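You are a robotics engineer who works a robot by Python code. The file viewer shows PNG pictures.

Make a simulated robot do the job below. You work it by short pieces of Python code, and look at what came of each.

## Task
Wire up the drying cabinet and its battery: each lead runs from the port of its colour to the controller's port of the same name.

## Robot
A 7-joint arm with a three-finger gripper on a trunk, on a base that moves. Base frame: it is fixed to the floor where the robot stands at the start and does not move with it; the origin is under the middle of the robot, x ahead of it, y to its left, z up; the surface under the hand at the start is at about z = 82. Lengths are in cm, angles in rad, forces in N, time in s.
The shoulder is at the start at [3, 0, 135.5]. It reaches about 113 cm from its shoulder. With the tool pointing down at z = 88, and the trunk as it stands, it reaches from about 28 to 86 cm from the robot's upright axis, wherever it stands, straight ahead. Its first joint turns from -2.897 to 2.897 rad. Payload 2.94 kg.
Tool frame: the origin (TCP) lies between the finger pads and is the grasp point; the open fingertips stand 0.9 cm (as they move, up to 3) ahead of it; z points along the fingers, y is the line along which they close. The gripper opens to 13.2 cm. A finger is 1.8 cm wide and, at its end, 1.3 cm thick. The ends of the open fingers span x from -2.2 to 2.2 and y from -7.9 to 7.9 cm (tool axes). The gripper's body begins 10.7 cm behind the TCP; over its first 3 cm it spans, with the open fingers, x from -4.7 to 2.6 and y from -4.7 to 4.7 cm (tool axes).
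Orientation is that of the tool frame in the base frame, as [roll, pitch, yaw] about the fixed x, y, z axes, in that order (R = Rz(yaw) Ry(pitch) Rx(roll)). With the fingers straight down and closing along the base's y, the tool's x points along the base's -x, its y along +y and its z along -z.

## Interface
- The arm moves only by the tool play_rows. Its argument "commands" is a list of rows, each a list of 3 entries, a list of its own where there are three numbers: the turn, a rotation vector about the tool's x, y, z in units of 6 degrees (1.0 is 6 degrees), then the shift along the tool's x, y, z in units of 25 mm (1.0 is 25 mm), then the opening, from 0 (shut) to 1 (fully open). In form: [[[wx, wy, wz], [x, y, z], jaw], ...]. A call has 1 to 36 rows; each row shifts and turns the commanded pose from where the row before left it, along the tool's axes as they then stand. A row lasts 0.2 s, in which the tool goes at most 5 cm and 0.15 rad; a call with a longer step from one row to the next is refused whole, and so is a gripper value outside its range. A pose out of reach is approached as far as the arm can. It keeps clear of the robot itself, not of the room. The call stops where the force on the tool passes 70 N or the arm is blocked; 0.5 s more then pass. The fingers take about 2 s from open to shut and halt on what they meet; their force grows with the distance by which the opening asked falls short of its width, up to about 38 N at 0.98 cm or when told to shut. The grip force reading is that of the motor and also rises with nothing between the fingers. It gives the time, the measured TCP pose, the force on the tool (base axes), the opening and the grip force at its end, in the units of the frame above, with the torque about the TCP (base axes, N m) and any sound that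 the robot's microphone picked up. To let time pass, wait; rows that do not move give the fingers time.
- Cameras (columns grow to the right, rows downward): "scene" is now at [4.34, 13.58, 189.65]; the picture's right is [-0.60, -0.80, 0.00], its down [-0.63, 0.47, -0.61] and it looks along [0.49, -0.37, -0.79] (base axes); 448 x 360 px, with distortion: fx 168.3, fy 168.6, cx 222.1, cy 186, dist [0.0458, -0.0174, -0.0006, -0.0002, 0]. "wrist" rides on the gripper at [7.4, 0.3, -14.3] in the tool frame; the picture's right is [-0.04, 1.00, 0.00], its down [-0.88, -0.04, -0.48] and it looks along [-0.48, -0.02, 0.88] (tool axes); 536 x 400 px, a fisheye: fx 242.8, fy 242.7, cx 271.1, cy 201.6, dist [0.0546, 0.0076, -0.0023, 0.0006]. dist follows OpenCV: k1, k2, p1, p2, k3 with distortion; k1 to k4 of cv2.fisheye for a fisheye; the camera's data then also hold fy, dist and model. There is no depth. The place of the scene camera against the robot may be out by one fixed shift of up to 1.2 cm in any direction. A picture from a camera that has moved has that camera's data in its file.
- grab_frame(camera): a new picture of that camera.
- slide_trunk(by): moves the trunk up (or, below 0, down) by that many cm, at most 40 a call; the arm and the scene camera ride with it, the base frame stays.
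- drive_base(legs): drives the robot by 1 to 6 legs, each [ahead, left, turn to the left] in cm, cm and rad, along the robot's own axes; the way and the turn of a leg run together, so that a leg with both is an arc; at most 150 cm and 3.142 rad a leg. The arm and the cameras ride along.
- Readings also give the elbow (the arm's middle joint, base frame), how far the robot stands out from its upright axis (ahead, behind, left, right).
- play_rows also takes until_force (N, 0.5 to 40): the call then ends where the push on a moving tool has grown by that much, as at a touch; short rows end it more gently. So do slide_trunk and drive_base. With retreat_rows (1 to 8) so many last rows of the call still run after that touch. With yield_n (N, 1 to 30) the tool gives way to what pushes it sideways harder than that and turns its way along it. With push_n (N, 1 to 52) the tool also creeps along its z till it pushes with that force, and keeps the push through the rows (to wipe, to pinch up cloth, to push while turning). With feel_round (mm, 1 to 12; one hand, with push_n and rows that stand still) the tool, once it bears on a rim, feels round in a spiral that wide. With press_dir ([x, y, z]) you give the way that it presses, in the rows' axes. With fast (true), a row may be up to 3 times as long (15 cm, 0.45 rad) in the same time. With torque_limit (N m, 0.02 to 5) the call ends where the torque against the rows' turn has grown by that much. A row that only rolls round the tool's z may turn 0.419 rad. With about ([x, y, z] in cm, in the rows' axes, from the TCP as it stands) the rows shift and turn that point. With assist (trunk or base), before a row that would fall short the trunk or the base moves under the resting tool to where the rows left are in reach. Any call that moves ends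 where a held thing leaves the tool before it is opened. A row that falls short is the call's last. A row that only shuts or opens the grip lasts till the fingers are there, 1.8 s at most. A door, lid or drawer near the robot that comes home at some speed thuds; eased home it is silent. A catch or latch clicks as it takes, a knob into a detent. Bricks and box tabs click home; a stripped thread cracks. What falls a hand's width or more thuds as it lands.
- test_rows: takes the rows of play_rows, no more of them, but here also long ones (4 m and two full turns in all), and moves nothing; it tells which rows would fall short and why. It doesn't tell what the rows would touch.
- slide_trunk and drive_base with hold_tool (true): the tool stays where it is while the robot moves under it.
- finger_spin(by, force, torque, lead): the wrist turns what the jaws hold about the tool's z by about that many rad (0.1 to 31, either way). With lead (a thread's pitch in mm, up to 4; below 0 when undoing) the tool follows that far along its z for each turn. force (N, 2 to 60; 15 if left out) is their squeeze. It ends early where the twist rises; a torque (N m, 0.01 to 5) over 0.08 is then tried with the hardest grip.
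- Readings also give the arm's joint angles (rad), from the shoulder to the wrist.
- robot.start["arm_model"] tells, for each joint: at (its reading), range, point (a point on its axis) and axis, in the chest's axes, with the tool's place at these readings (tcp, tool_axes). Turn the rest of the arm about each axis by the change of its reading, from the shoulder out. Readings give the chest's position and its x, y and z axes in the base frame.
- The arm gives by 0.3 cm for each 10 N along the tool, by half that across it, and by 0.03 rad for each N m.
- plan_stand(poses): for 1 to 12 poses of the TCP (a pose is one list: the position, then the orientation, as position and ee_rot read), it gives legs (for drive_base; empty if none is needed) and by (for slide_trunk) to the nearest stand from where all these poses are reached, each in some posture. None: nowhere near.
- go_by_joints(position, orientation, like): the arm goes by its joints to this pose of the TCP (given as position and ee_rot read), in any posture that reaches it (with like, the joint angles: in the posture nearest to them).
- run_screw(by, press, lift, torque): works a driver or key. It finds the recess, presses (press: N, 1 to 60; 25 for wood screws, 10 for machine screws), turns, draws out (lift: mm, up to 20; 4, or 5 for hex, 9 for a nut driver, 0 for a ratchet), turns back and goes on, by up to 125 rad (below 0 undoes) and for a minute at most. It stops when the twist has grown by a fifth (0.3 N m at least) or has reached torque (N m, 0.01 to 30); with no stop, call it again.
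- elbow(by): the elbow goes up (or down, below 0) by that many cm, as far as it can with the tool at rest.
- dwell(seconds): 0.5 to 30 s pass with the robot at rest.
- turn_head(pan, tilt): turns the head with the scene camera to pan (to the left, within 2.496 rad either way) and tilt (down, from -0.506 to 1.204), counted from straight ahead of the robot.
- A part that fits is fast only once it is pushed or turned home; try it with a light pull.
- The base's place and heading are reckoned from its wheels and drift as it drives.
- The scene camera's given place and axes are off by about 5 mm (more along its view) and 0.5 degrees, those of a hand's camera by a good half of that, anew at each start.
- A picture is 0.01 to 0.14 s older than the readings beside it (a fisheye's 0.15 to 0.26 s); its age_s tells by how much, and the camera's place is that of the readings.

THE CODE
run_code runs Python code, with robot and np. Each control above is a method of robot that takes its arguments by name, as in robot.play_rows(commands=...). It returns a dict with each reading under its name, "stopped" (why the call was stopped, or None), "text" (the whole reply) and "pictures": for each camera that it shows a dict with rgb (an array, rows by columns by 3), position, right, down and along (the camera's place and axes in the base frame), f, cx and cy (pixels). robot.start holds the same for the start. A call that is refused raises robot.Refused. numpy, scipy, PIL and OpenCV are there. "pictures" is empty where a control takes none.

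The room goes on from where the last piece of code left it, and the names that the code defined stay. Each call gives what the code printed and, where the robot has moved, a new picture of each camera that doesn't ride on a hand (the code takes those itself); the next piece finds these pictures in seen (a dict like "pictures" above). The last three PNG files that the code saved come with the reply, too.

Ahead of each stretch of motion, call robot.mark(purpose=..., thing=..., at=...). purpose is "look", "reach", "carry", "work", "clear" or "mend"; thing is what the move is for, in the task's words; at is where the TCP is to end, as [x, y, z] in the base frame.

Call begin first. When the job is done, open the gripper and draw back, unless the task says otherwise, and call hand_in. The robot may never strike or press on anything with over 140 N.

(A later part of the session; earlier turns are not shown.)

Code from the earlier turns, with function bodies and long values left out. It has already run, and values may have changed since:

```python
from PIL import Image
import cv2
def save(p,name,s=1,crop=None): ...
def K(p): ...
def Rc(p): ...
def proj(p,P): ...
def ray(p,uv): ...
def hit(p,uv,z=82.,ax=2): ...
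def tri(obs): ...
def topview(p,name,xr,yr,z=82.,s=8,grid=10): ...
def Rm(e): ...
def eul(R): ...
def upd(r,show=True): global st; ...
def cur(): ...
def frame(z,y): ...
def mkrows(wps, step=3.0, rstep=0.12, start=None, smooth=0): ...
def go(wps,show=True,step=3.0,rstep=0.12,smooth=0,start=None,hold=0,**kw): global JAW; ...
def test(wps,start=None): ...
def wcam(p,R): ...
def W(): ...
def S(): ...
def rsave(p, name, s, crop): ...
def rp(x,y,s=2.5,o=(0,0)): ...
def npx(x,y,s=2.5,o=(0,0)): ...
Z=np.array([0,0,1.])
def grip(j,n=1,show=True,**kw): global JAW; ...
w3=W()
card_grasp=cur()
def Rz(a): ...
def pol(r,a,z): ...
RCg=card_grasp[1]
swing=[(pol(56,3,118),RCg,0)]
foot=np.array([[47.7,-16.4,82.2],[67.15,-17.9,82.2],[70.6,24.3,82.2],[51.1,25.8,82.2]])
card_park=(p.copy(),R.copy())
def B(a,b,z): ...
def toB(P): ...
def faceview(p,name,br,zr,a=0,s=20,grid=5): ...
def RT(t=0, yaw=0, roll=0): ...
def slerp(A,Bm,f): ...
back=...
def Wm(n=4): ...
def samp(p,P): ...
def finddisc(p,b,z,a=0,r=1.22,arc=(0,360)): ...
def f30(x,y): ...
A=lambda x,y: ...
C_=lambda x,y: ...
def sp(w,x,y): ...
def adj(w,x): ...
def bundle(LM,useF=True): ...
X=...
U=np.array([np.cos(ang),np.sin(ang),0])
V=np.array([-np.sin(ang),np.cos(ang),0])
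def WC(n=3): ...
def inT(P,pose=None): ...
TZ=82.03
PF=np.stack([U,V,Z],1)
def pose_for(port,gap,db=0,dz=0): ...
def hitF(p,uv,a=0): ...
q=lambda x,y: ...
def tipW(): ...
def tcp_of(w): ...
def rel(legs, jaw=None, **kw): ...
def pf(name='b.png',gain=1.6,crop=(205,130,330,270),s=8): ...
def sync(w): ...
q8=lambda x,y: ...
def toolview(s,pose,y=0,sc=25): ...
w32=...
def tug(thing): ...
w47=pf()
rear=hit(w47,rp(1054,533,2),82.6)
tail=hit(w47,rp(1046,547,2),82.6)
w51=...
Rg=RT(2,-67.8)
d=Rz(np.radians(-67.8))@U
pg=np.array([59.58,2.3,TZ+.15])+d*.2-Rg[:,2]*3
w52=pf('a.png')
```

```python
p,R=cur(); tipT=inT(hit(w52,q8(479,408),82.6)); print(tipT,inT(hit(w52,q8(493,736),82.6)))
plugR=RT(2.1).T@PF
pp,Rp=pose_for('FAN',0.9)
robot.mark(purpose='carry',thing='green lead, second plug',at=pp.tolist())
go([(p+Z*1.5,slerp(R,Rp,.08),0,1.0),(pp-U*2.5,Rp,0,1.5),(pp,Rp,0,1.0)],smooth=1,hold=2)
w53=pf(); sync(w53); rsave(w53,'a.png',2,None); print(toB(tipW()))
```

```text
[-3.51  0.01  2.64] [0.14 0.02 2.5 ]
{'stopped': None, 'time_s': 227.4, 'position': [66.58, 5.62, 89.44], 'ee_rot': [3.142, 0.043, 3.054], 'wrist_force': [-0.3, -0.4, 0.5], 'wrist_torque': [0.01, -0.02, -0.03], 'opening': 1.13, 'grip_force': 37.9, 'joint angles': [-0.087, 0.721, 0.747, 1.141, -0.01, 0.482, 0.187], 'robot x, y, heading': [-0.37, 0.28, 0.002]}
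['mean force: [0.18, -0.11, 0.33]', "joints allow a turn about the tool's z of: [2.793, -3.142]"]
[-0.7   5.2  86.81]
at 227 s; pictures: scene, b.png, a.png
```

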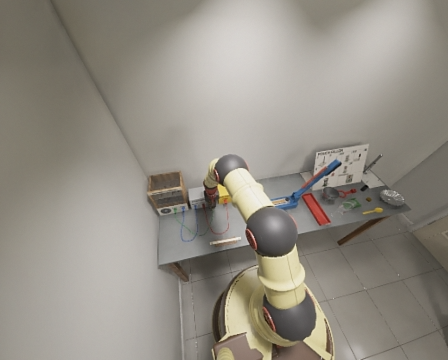

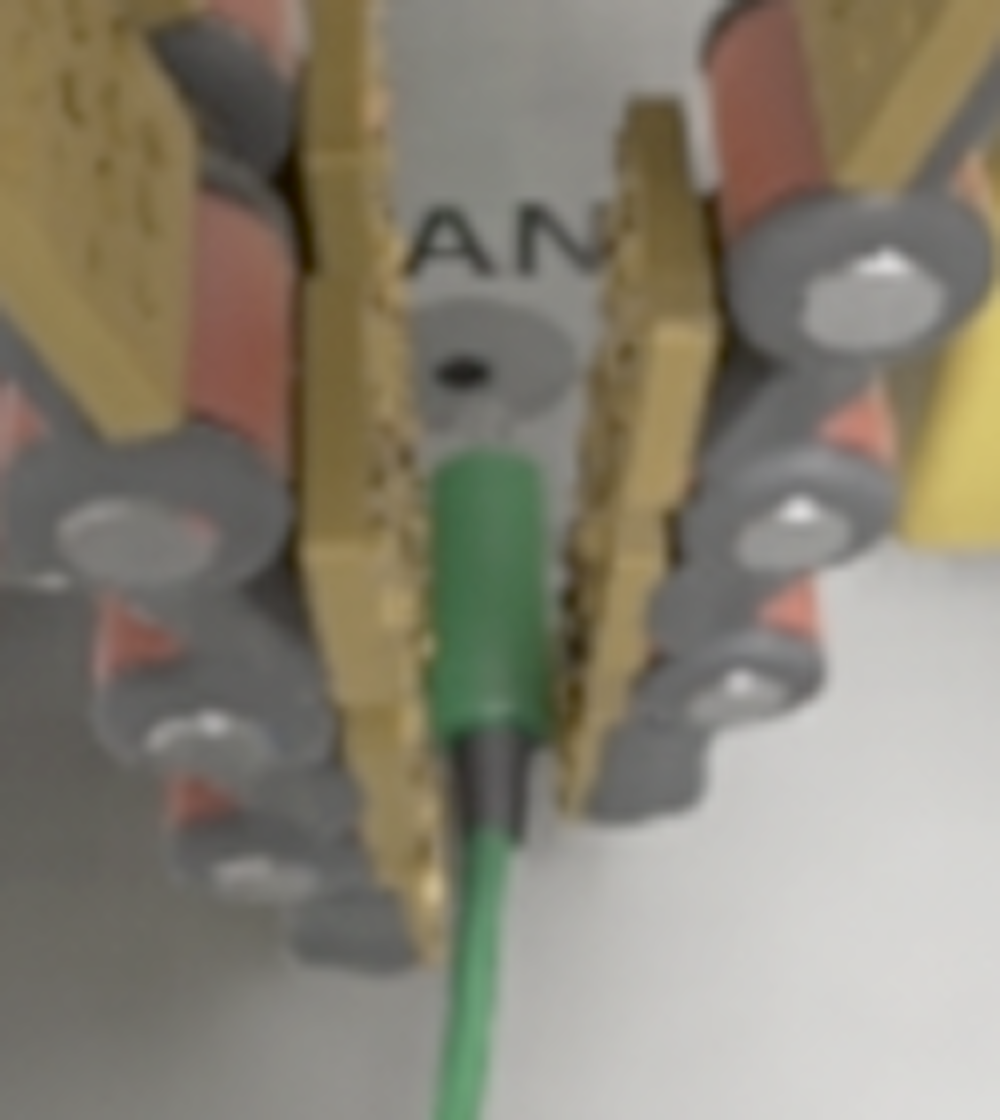

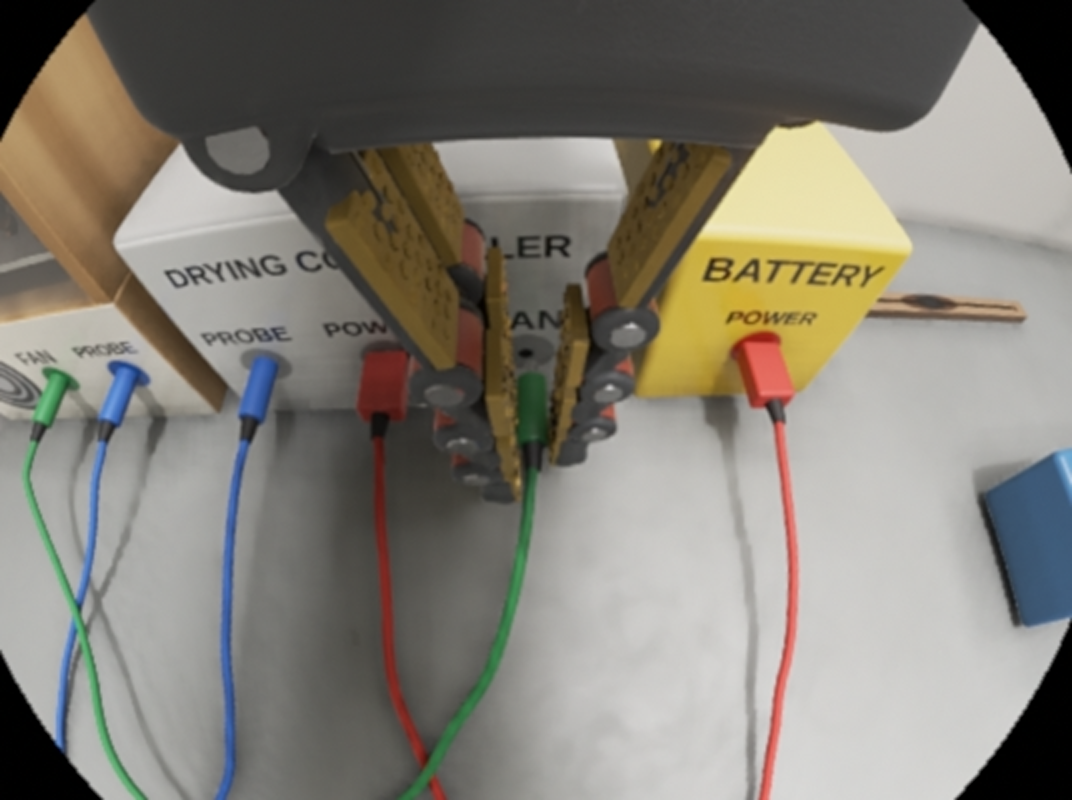

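```python
sl=toB(hitF(w53,q8(462,373),.02)); tp=toB(tipW()); print(sl,tp)
robot.mark(purpose='work',thing="green lead into the controller's FAN port",at=pose_for('FAN',-1.0)[0].tolist())
db=sl[1]-tp[1]+.05; dz=(sl[2]+86.66)/2-tp[2]; print(db,dz)
rel([(-0.4-tp[0],db,dz,.25),(1.1,0,0,.12)],until_force=4)
print(toB(tipW())); w54=pf()
```

```text
[ 0.02  5.35 86.44] [-0.7   5.2  86.81]
0.2006639838821826 -0.2639766428879824
{'stopped': "stopped in row 11: the force on the tool changed by as much as was asked; the commanded pose now lies on the row's line, as far along as the tool got", 'time_s': 230.1, 'position': [67.54, 5.69, 89.08], 'ee_rot': [3.142, 0.043, 3.054], 'wrist_force': [-1.4, -0.7, -0.7], 'wrist_torque': [0.0, 0.04, 0.0], 'opening': 1.13, 'grip_force': 37.8, 'joint angles': [-0.087, 0.749, 0.731, 1.114, -0.01, 0.499, 0.187], 'robot x, y, heading': [-0.37, 0.28, 0.002]}
["joints allow a turn about the tool's z of: [2.793, -3.142]", "stopped in row 11: the force on the tool changed by as much as was asked; the commanded pose now lies on the row's line, as far along as the tool got"]
[ 0.32  5.43 86.59]
at 230 s; pictures: scene, b.png
```

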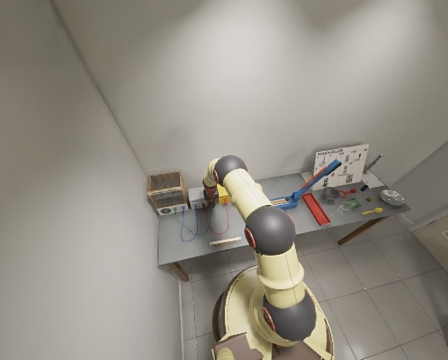

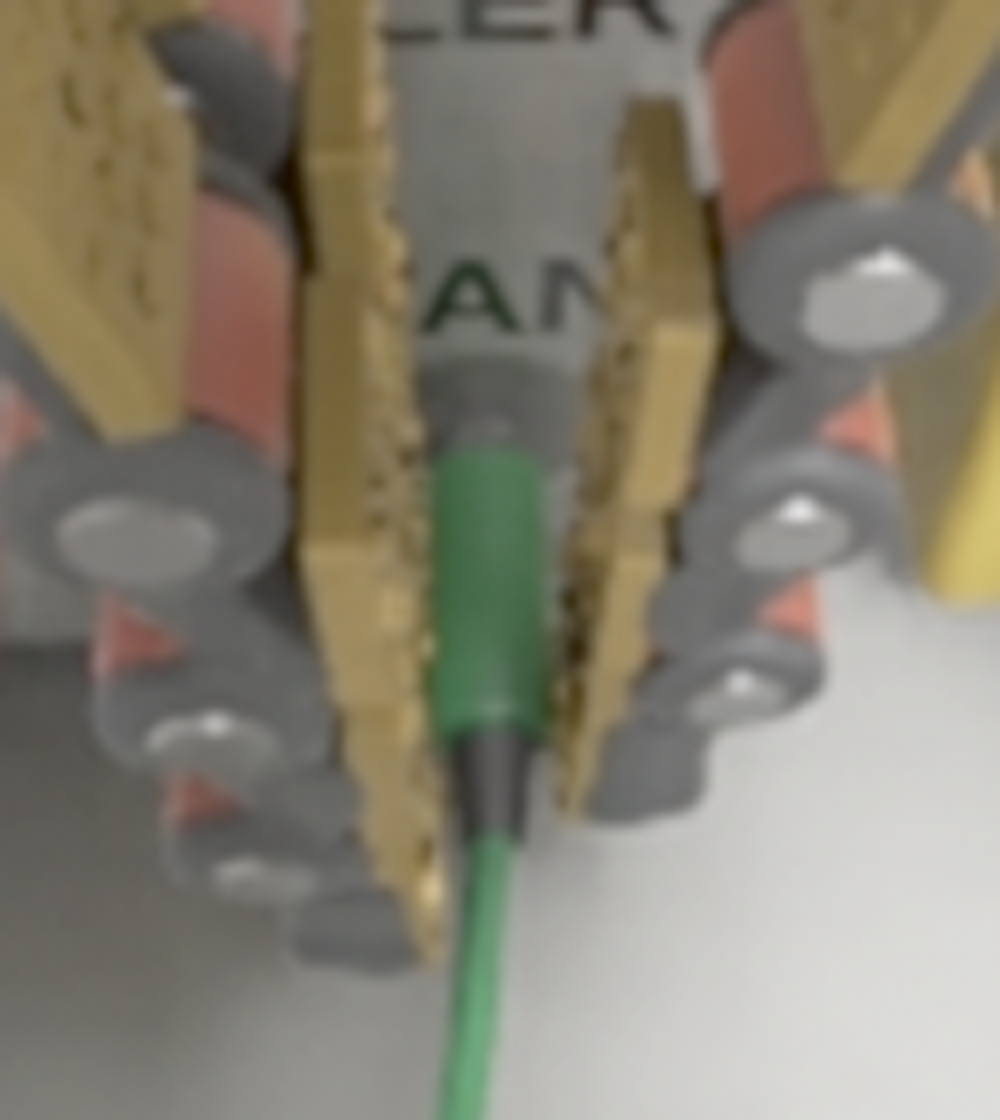

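```python
r=rel([(1.3,0.02,-0.03,.11)],until_force=16)
print(toB(tipW())); ok=False
if 'snap' in r['text']: ok=tug('green plug in the controller')
print(ok); w55=pf()
```

```text
{'stopped': None, 'time_s': 232.7, 'position': [68.13, 5.56, 89.15], 'ee_rot': [3.139, 0.032, 3.054], 'wrist_force': [-11.6, 1.6, 4.3], 'wrist_torque': [0.02, 0.21, 0.02], 'opening': 1.13, 'grip_force': 38.2, 'joint angles': [-0.084, 0.78, 0.709, 1.084, -0.005, 0.534, 0.176], 'robot x, y, heading': [-0.37, 0.28, 0.002]}
["joints allow a turn about the tool's z of: [2.793, -3.142]", 'heard: snap']
[ 0.89  5.36 86.63]
{'stopped': None, 'time_s': 234.8, 'position': [68.1, 5.56, 89.11], 'ee_rot': [3.142, 0.046, 3.054], 'wrist_force': [-1.1, 0.2, 2.4], 'wrist_torque': [-0.02, 0.0, -0.01], 'opening': 1.13, 'grip_force': 37.6, 'joint angles': [-0.086, 0.764, 0.719, 1.098, -0.01, 0.51, 0.183], 'robot x, y, heading': [-0.37, 0.28, 0.002]}
['mean force: [-1.24, -0.16, 1.99]', "joints allow a turn about the tool's z of: [2.793, -3.142]"]
{'stopped': None, 'time_s': 235.7, 'position': [68.08, 5.56, 89.1], 'ee_rot': [3.139, 0.049, 3.055], 'wrist_force': [2.7, 0.7, 1.6], 'wrist_torque': [-0.02, -0.09, 0.05], 'opening': 1.13, 'grip_force': 38.0, 'joint angles': [-0.086, 0.759, 0.723, 1.101, -0.009, 0.503, 0.18], 'robot x, y, heading': [-0.37, 0.28, 0.002]}
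['mean force: [2.3, 0.68, 1.56]', "joints allow a turn about the tool's z of: [2.793, -3.142]"]
went back by 0.049803601734556224
True
at 236 s; pictures: scene, b.png
```

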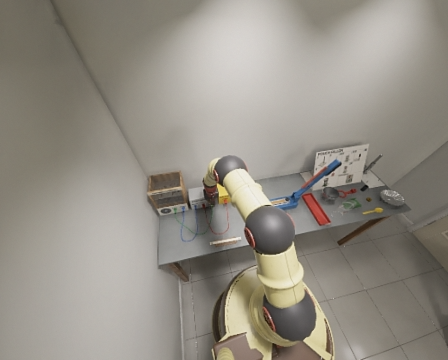

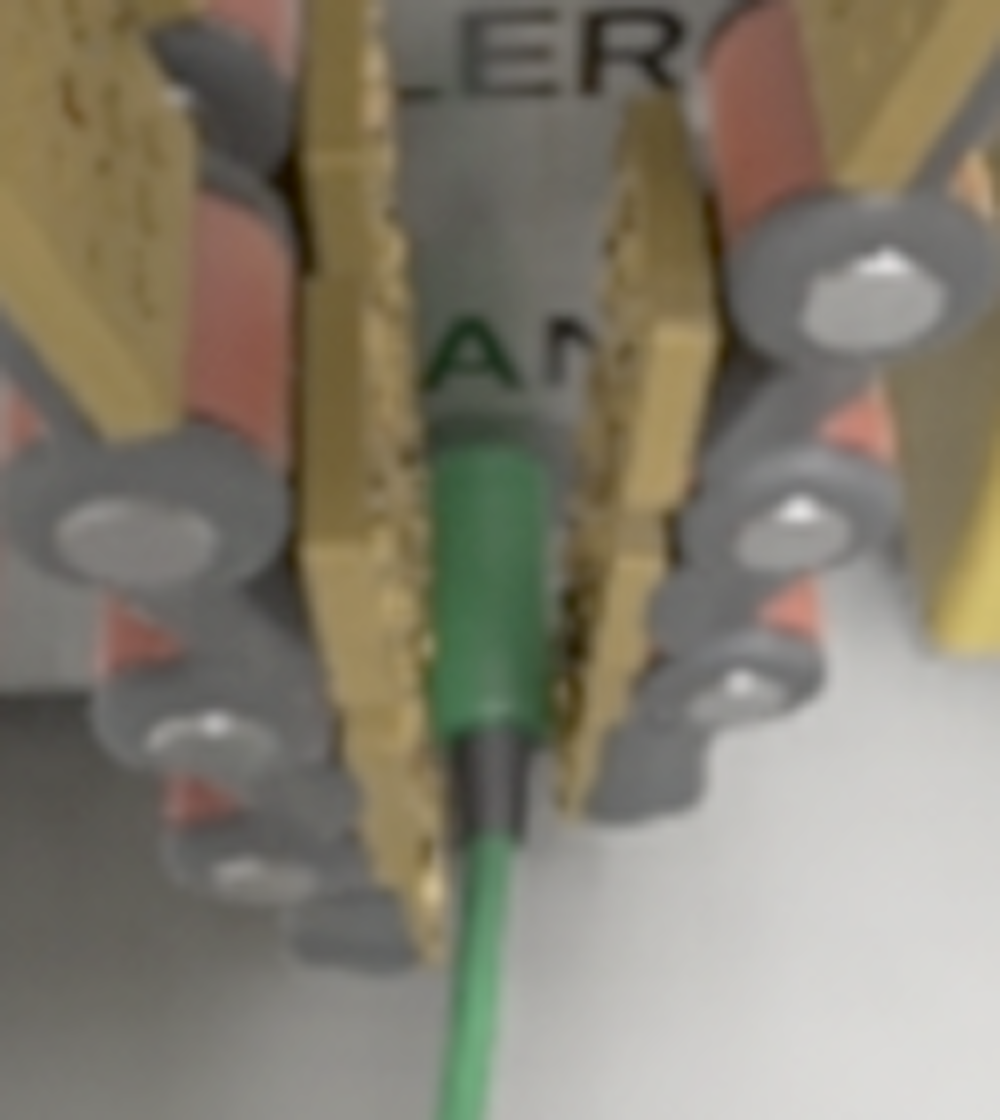

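```python
p,R=cur()
robot.mark(purpose='clear',thing='green plug in the controller',at=B(-10,0,104).tolist())
go([(p,R,0.2),(p+Z*3-U*1.5,R,0.2,1.3),(B(-10,0,104),RT(2,0),0.35)],smooth=0)
w56=WC(); rsave(w56,'a.png',2.5,None); topview(w56,'b.png',(35,75),(-25,40),z=82.6,s=18,grid=5)
print(toB(foot),toB(X['frr']),toB(X['gus']))
for w in (w32,w51): 
    pass
print('holder',toB(hit(w51,rp(880,482,2),82.6)),toB(hit(w51,rp(806,776,2),82.1)),toB(hit(w32,rp(897,723,2),82.1)))
```

```text
{'stopped': None, 'time_s': 238.6, 'position': [60.49, 0.87, 104.01], 'ee_rot': [-3.141, 0.034, 3.048], 'wrist_force': [0.0, -1.0, 0.8], 'wrist_torque': [0.0, 0.0, 0.02], 'opening': 4.63, 'grip_force': 0.0, 'joint angles': [-0.014, 0.337, 0.763, 1.442, -0.007, 0.564, 0.113], 'robot x, y, heading': [-0.37, 0.28, 0.002]}
["joints allow a turn about the tool's z of: [2.793, -2.967]"]
[[-21.11 -18.34  82.2 ]
 [ -1.6  -18.11  82.2 ]
 [ -1.9   24.23  82.2 ]
 [-21.46  23.99  82.2 ]] [ -1.72 -17.6   82.4 ] [-2.78 -9.33 82.66]
holder [-26.37  -5.29  82.6 ] [-26.21   8.24  82.1 ] [-25.99   7.98  82.1 ]
at 239 s; pictures: scene, a.png, b.png
```

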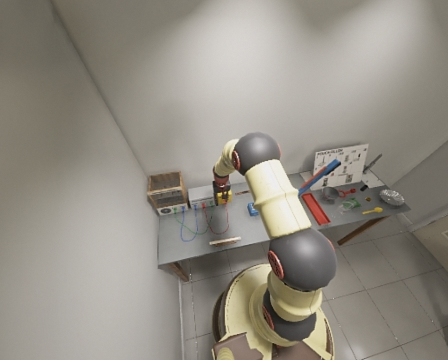

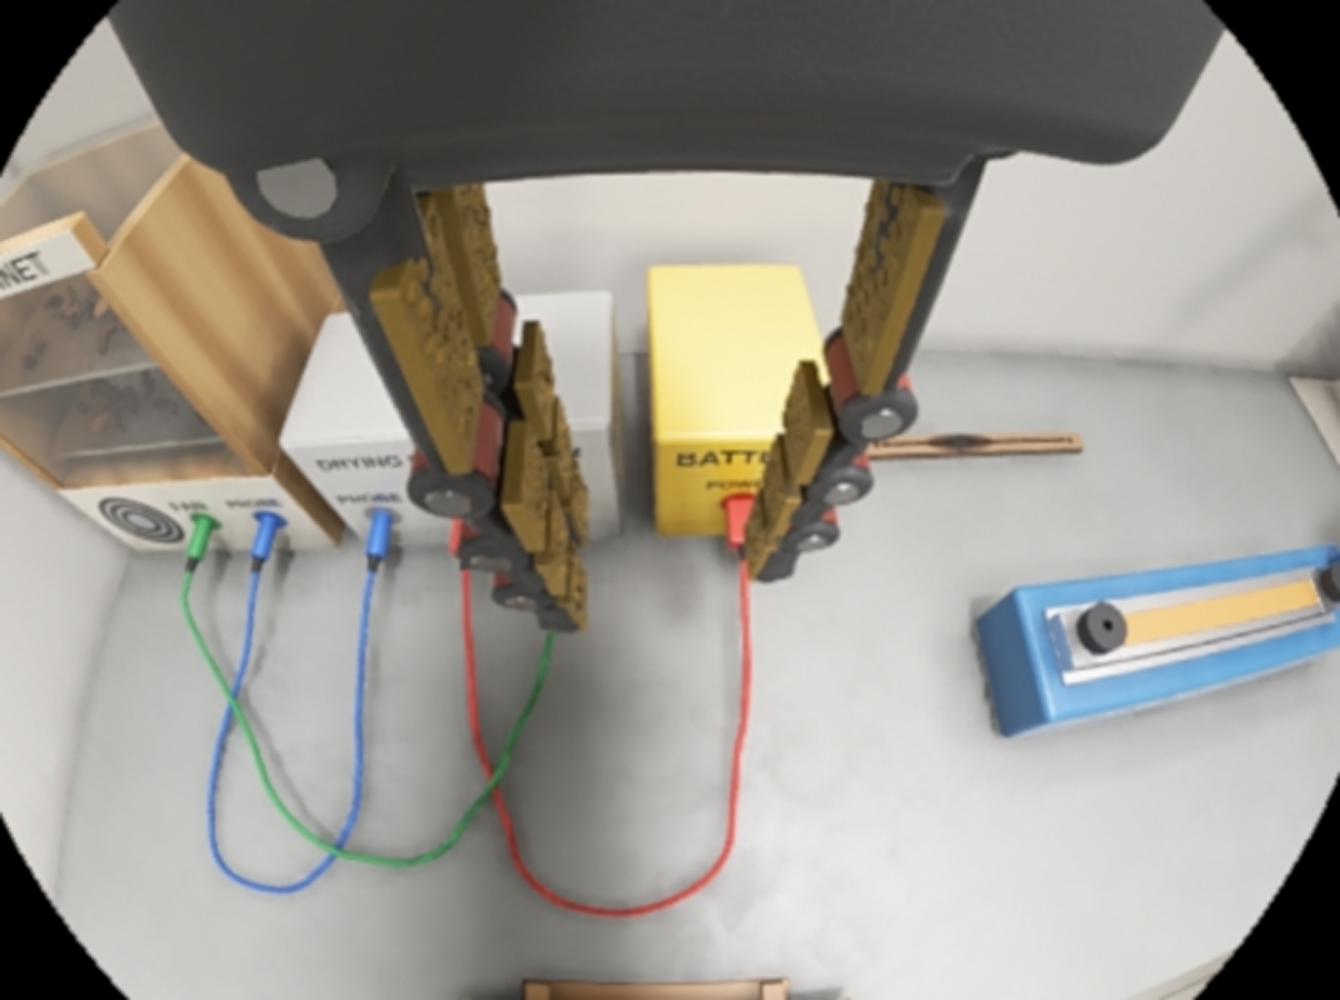

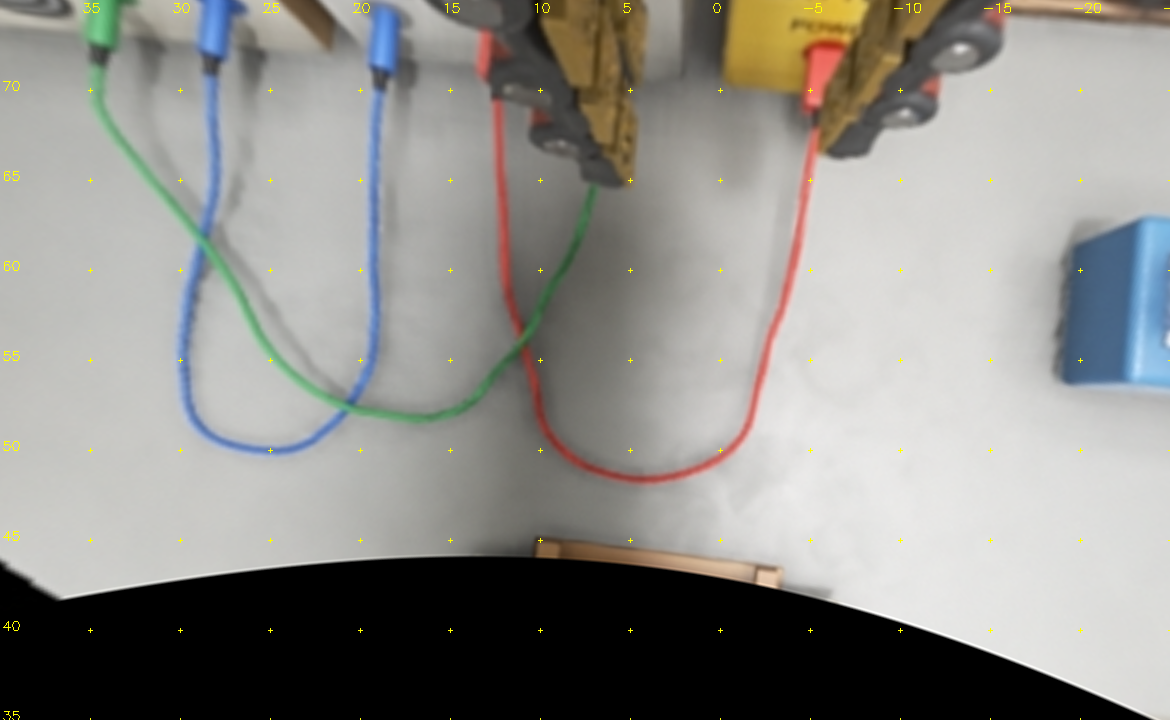

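```python
pk,Rk=card_park
pre=pk-Rk[:,2]*10
wps=[(pol(53,-22,108),RT(4,-2),0.35),(pol(50,-50,112),RT(4,-5),0.35),back[2],back[1],back[0],(pre+np.array([3,-3,4]),Rk,0.35,3.5),(pre,Rk,0.35,2)]
t=test(wps+[(pk,Rk,.3)])
if 'every row' in t['text']:
    robot.mark(purpose='reach',thing='card, to put it back',at=pk.tolist())
    print(len(mkrows(wps,4.9)))
    go(wps,step=4.9,smooth=1,hold=1)
    w57=WC(); sync(w57); rsave(w57,'a.png',2,None)
    ims=[S() for i in range(3)]; s10=dict(ims[0]); s10['rgb']=np.mean([i['rgb'] for i in ims],0).astype(np.uint8); save(s10,'b.png',5,(135,130,420,280))
```

```text
every row is in reach
40
{'stopped': None, 'time_s': 247.1, 'position': [-66.68, -29.47, 112.85], 'ee_rot': [2.653, -0.009, 3.08], 'wrist_force': [-0.4, -0.2, 0.3], 'wrist_torque': [0.02, 0.0, 0.01], 'opening': 4.63, 'grip_force': 0.1, 'joint angles': [2.601, 1.018, 0.25, 0.71, -0.405, 1.454, -2.429], 'robot x, y, heading': [-0.37, 0.28, 0.002]}
["joints allow a turn about the tool's z of: [5.411, -0.524]"]
{'stopped': None, 'time_s': 249.2, 'position': [-72.62, -24.78, 108.28], 'ee_rot': [2.614, -0.01, 3.06], 'wrist_force': [-0.2, 0.2, -0.1], 'wrist_torque': [0.0, 0.0, -0.02], 'opening': 4.63, 'grip_force': 0.2, 'joint angles': [2.676, 1.288, 0.113, 0.485, -0.45, 1.538, -2.512], 'robot x, y, heading': [-0.37, 0.28, 0.002]}
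["joints allow a turn about the tool's z of: [5.585, -0.349]"]
at 249 s; pictures: scene, a.png, b.png
```

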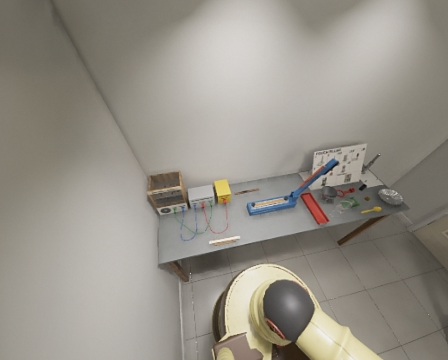

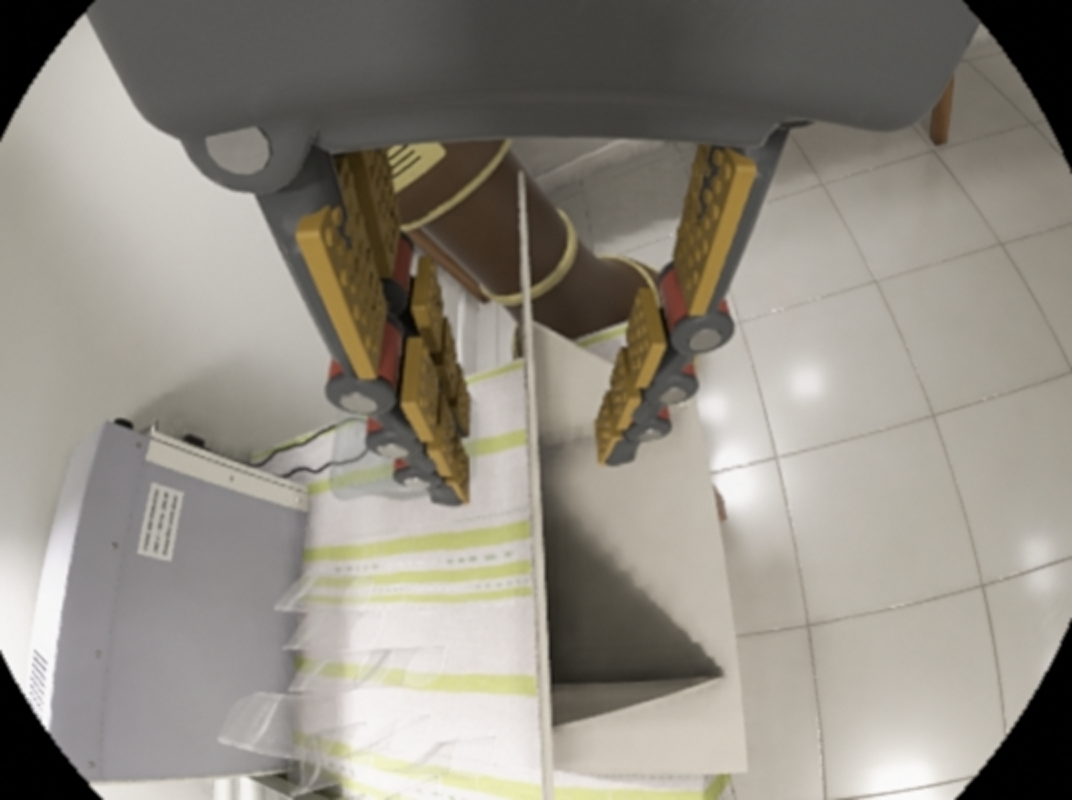

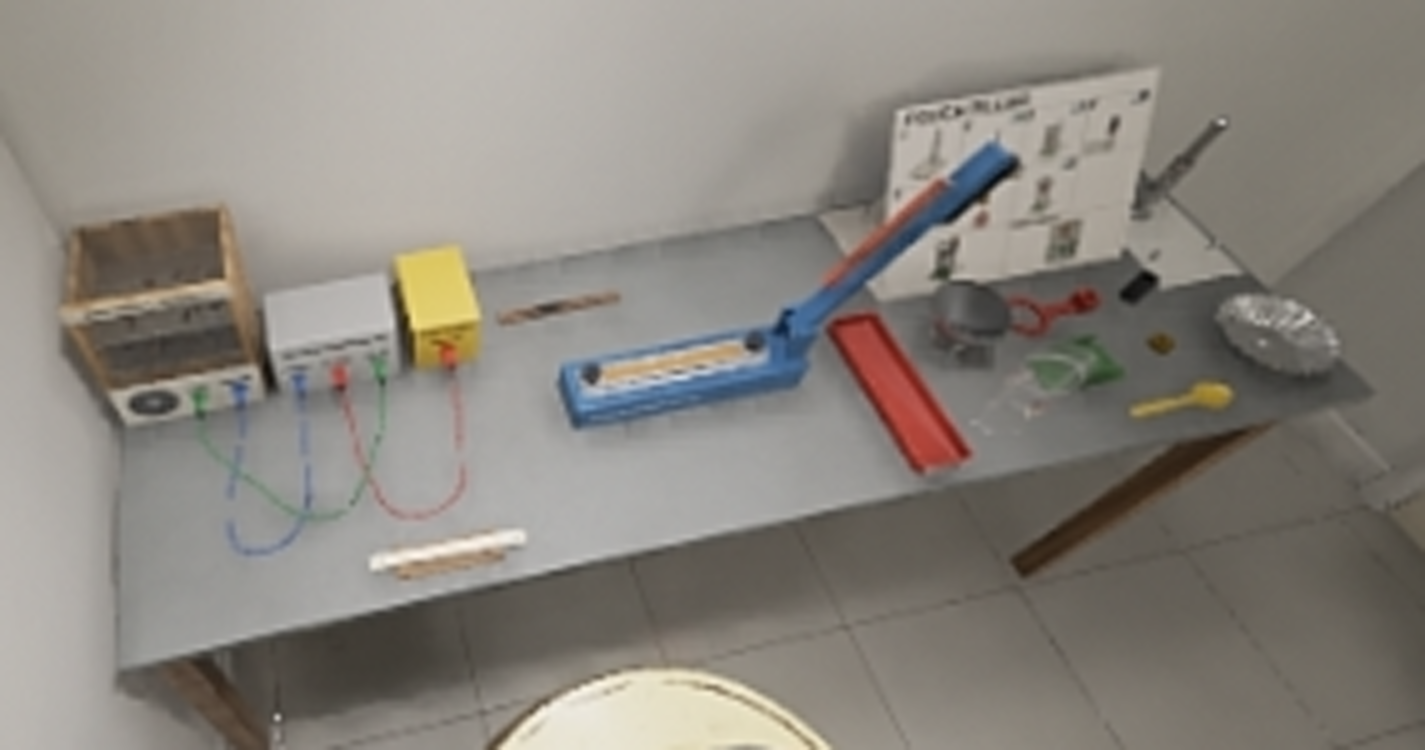

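```python
Rk2=Rm([2.619,-0.006,3.060])
robot.mark(purpose='reach',thing='card, to put it back',at=pk.tolist())
go([(pk-Z*.03,Rk2,0.25,1.5)]); grip(0,3)
w58=WC(); sync(w58); card_g2=cur()
Image.fromarray(np.hstack([cv2.resize(np.ascontiguousarray(np.rot90(w['rgb'],2)[50:400,200:450]),None,fx=3,fy=3,interpolation=cv2.INTER_CUBIC) for w in (w3,w58)])).save('a.png')
```

```text
{'stopped': None, 'time_s': 252.1, 'position': [-72.21, -19.84, 99.12], 'ee_rot': [2.621, -0.01, 3.062], 'wrist_force': [-0.1, 0.0, -0.2], 'wrist_torque': [0.02, 0.0, -0.02], 'opening': 3.24, 'grip_force': 0.0, 'joint angles': [2.731, 1.265, 0.246, 0.56, -0.471, 1.346, -2.475], 'robot x, y, heading': [-0.37, 0.28, 0.002]}
["joints allow a turn about the tool's z of: [5.585, -0.524]"]
{'stopped': None, 'time_s': 253.9, 'position': [-72.23, -19.82, 99.09], 'ee_rot': [2.628, -0.005, 3.062], 'wrist_force': [-0.5, -1.2, 0.7], 'wrist_torque': [0.02, -0.07, -0.04], 'opening': 0.32, 'grip_force': 35.3, 'joint angles': [2.733, 1.264, 0.244, 0.56, -0.464, 1.346, -2.482], 'robot x, y, heading': [-0.37, 0.28, 0.002]}
['mean force: [-0.06, -0.03, -0.06]', "joints allow a turn about the tool's z of: [5.585, -0.524]"]
at 254 s; pictures: scene, a.png
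```

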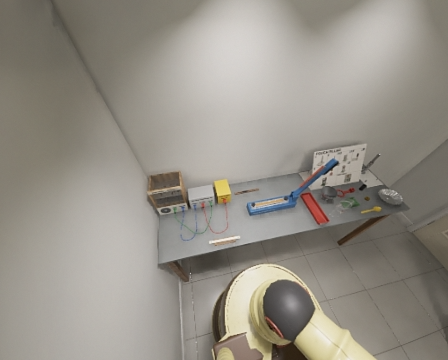

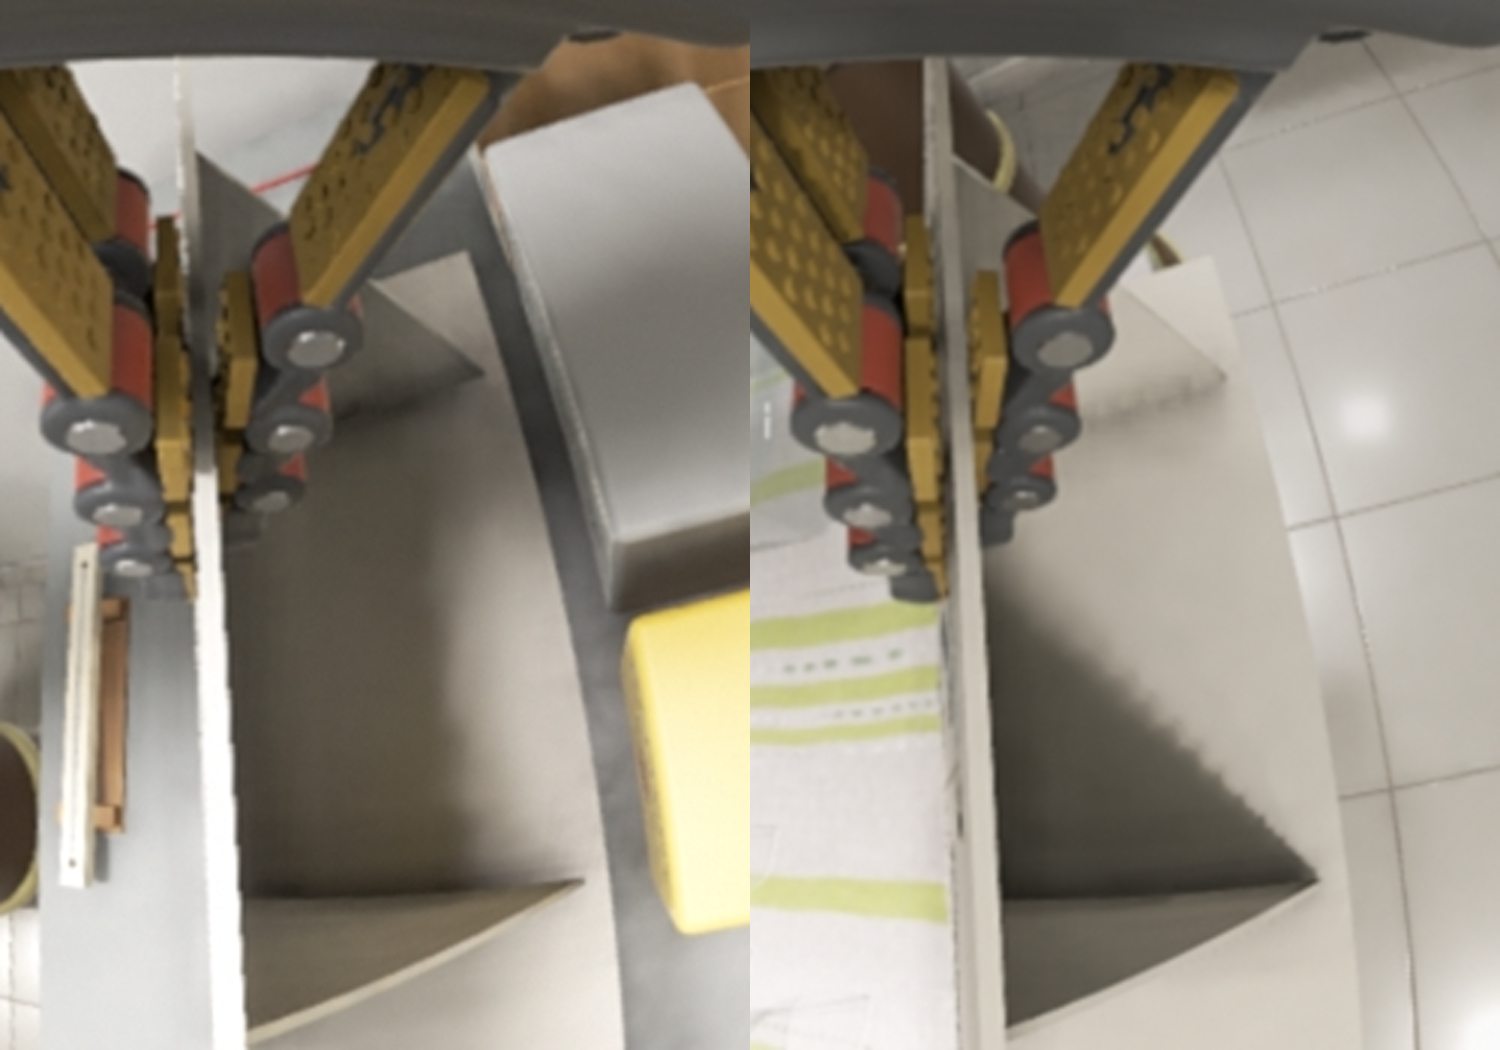

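```python
p,R=cur(); p0=card_grasp[0]
wps=[(p+Z*4-V*.3,R,0,1.4),(p+Z*9-V*2,R,0,2.5)]+[(w[0],w[1],0) for w in swing[-2:0:-1]]+[(p0-U*5.5+Z*14+V*.3,RCg,0),(p0-U*4.3+Z*7.5+V*.3,RCg,0,1.7)]
t=test(wps)
if 'every row' in t['text']:
    robot.mark(purpose='carry',thing='card, back to its place',at=(p0-U*3.5+Z*.7).tolist())
    go(wps[:2],hold=0); w59=WC(1)
    go(wps[2:],step=4.9,smooth=1,hold=2)
    w60=WC(); sync(w60); rsave(w60,'a.png',2.5,None); s11=S(); save(s11,'b.png',7,(135,150,320,270))
    Image.fromarray(np.hstack([cv2.resize(np.ascontiguousarray(np.rot90(w['rgb'],2)[50:400,200:450]),None,fx=3,fy=3,interpolation=cv2.INTER_CUBIC) for w in (w3,w60)])).save('c.png')
    print(toB(cur()[0])-toB(p0))
```

```text
every row is in reach
{'stopped': None, 'time_s': 255.6, 'position': [-72.33, -21.64, 107.98], 'ee_rot': [2.626, -0.003, 3.062], 'wrist_force': [-0.5, -0.1, -1.8], 'wrist_torque': [-0.13, 0.03, -0.04], 'opening': 0.32, 'grip_force': 35.3, 'joint angles': [2.714, 1.175, 0.201, 0.59, -0.449, 1.449, -2.513], 'robot x, y, heading': [-0.37, 0.28, 0.002]}
["joints allow a turn about the tool's z of: [5.585, -0.349]"]
{'stopped': None, 'time_s': 263.4, 'position': [54.54, -4.7, 119.93], 'ee_rot': [2.622, 0.0, -1.749], 'wrist_force': [-0.1, -0.7, -1.6], 'wrist_torque': [-0.01, -0.1, -0.01], 'opening': 0.32, 'grip_force': 35.4, 'joint angles': [0.108, 0.401, 0.522, 1.312, 0.035, 1.417, -1.515], 'robot x, y, heading': [-0.37, 0.28, 0.002]}
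["joints allow a turn about the tool's z of: [4.363, -1.396]"]
{'stopped': None, 'time_s': 266.0, 'position': [58.23, 3.79, 112.45], 'ee_rot': [2.62, -0.008, -1.649], 'wrist_force': [-0.1, -0.2, -2.4], 'wrist_torque': [-0.02, -0.11, 0.01], 'opening': 0.32, 'grip_force': 34.9, 'joint angles': [-0.042, 0.571, 0.546, 1.169, 0.056, 1.37, -1.475], 'robot x, y, heading': [-0.37, 0.28, 0.002]}
['mean force: [0.02, -0.21, -2.94]', "joints allow a turn about the tool's z of: [4.363, -1.396]"]
[-4.24  0.32  7.17]
at 266 s; pictures: scene, a.png, b.png, c.png
```

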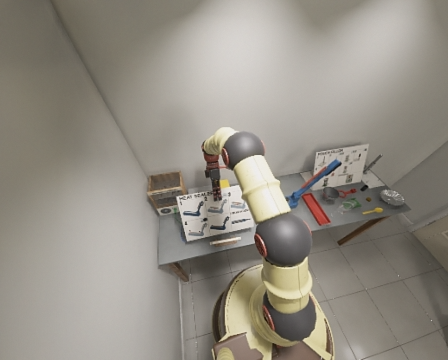

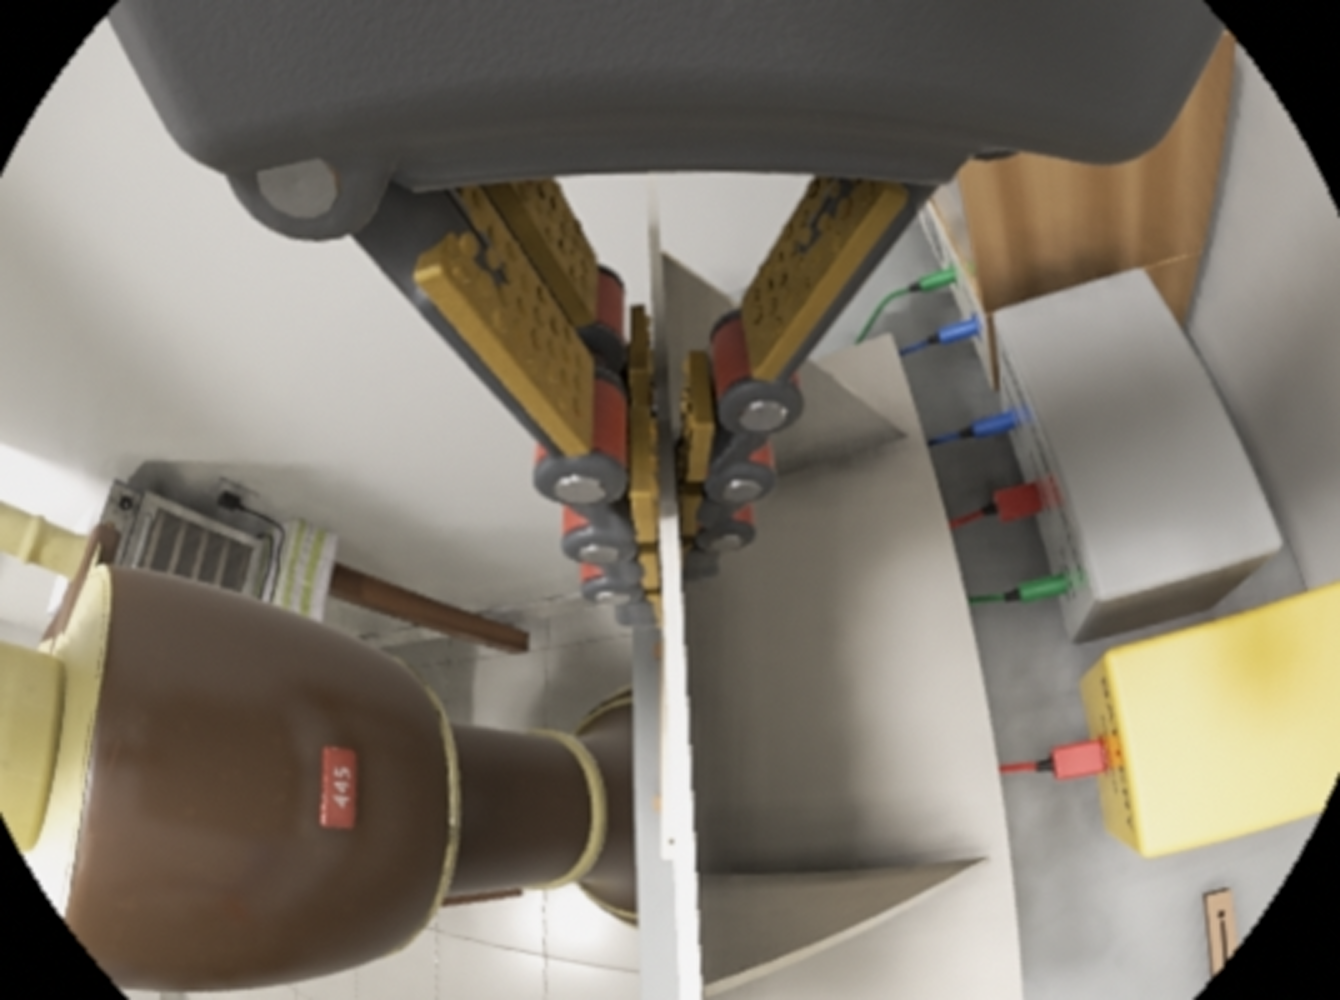

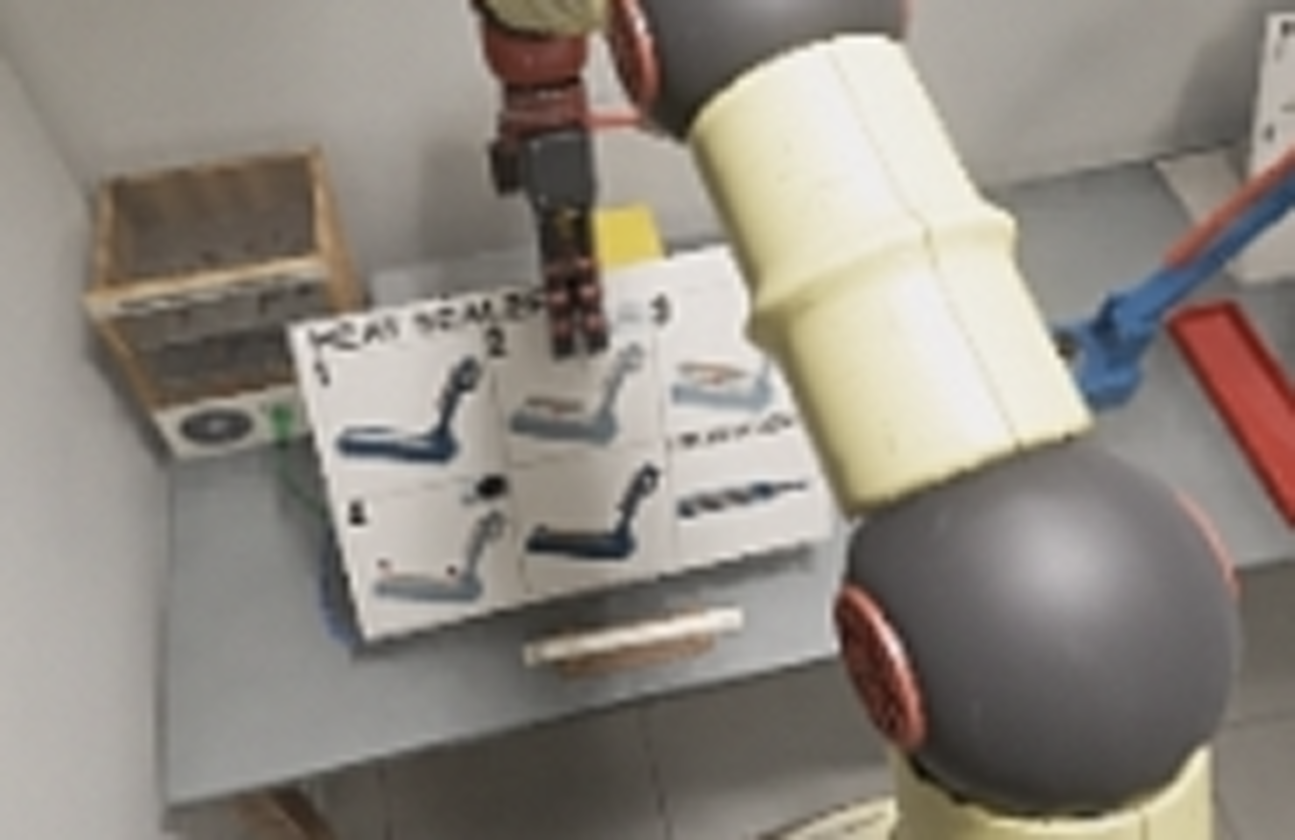

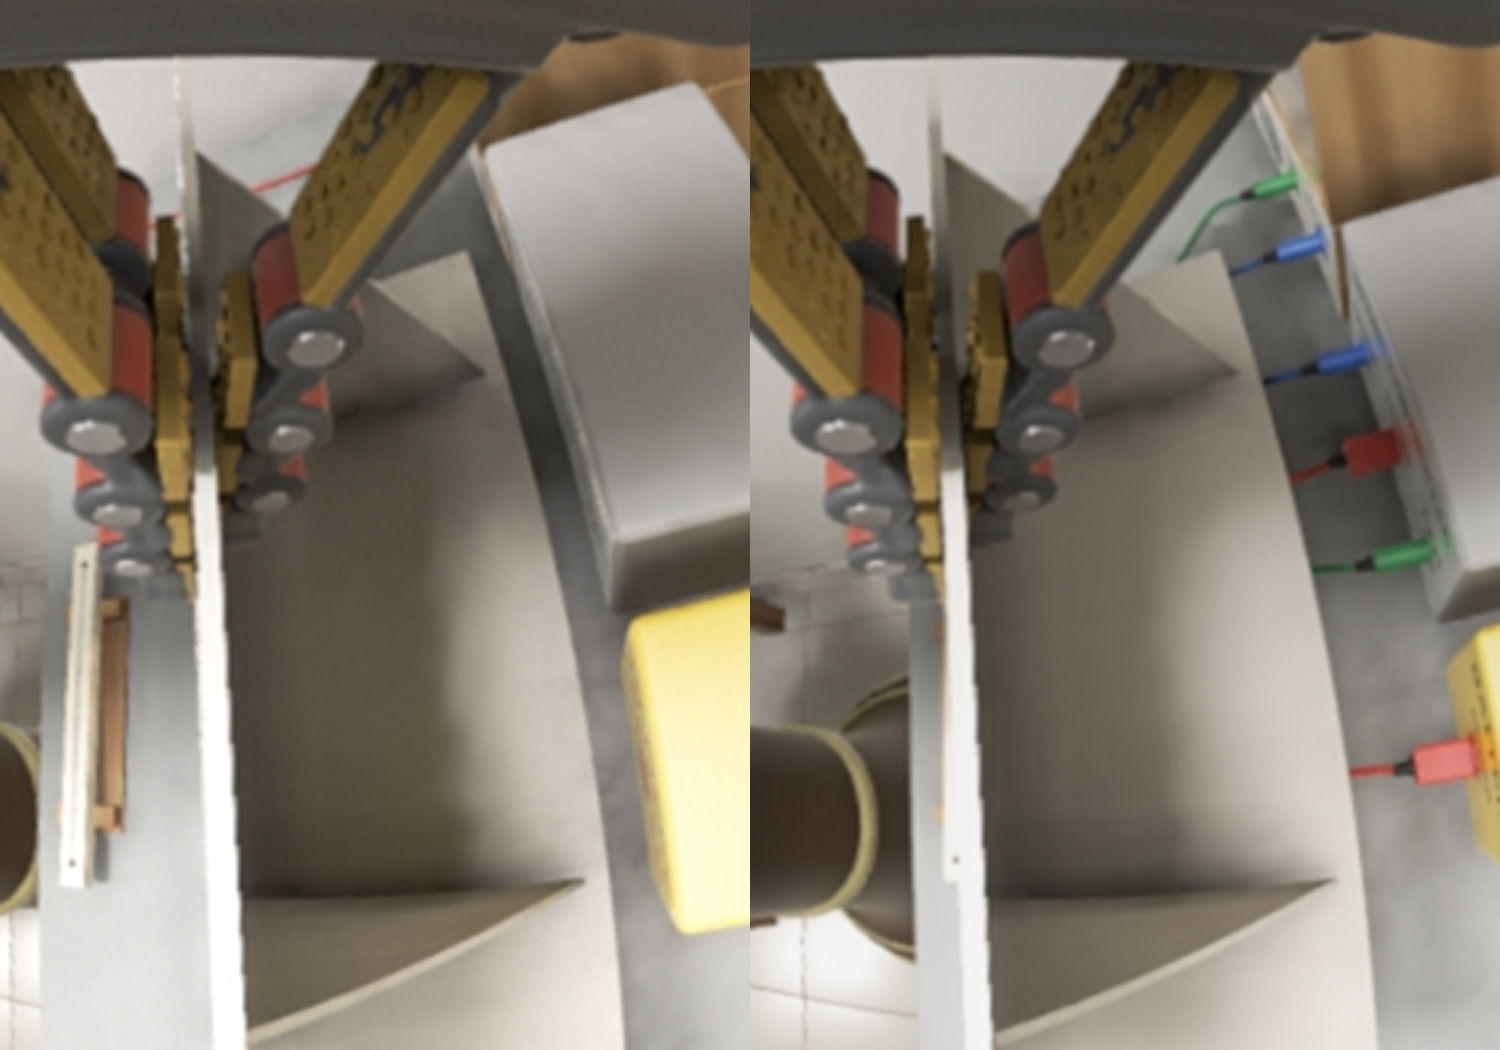

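```python
robot.mark(purpose='carry',thing='card, back to its place',at=(p0-U*3.5+Z*.7).tolist())
go([(p0-U*4.1+Z*4.5+V*.1,RCg,0,.5),(p0-U*3.7+Z*1.8,RCg,0,.3)],until_force=4,hold=3)
print(toB(cur()[0])-toB(p0))
w61=WC(); rsave(w61,'a.png',5,(220,90,480,370))
```

```text
{'stopped': "stopped in row 14: the force on the tool changed by as much as was asked; the commanded pose now lies on the row's line, as far along as the tool got", 'time_s': 269.3, 'position': [58.67, 3.52, 108.16], 'ee_rot': [2.62, -0.006, -1.647], 'wrist_force': [-1.5, -0.4, 0.2], 'wrist_torque': [0.0, 0.03, 0.03], 'opening': 0.32, 'grip_force': 35.2, 'joint angles': [-0.037, 0.632, 0.562, 1.143, 0.054, 1.318, -1.485], 'robot x, y, heading': [-0.37, 0.28, 0.002]}
["joints allow a turn about the tool's z of: [4.363, -1.396]", "stopped in row 14: the force on the tool changed by as much as was asked; the commanded pose now lies on the row's line, as far along as the tool got"]
[-3.77 -0.06  2.91]
at 269 s; pictures: scene, a.png
```

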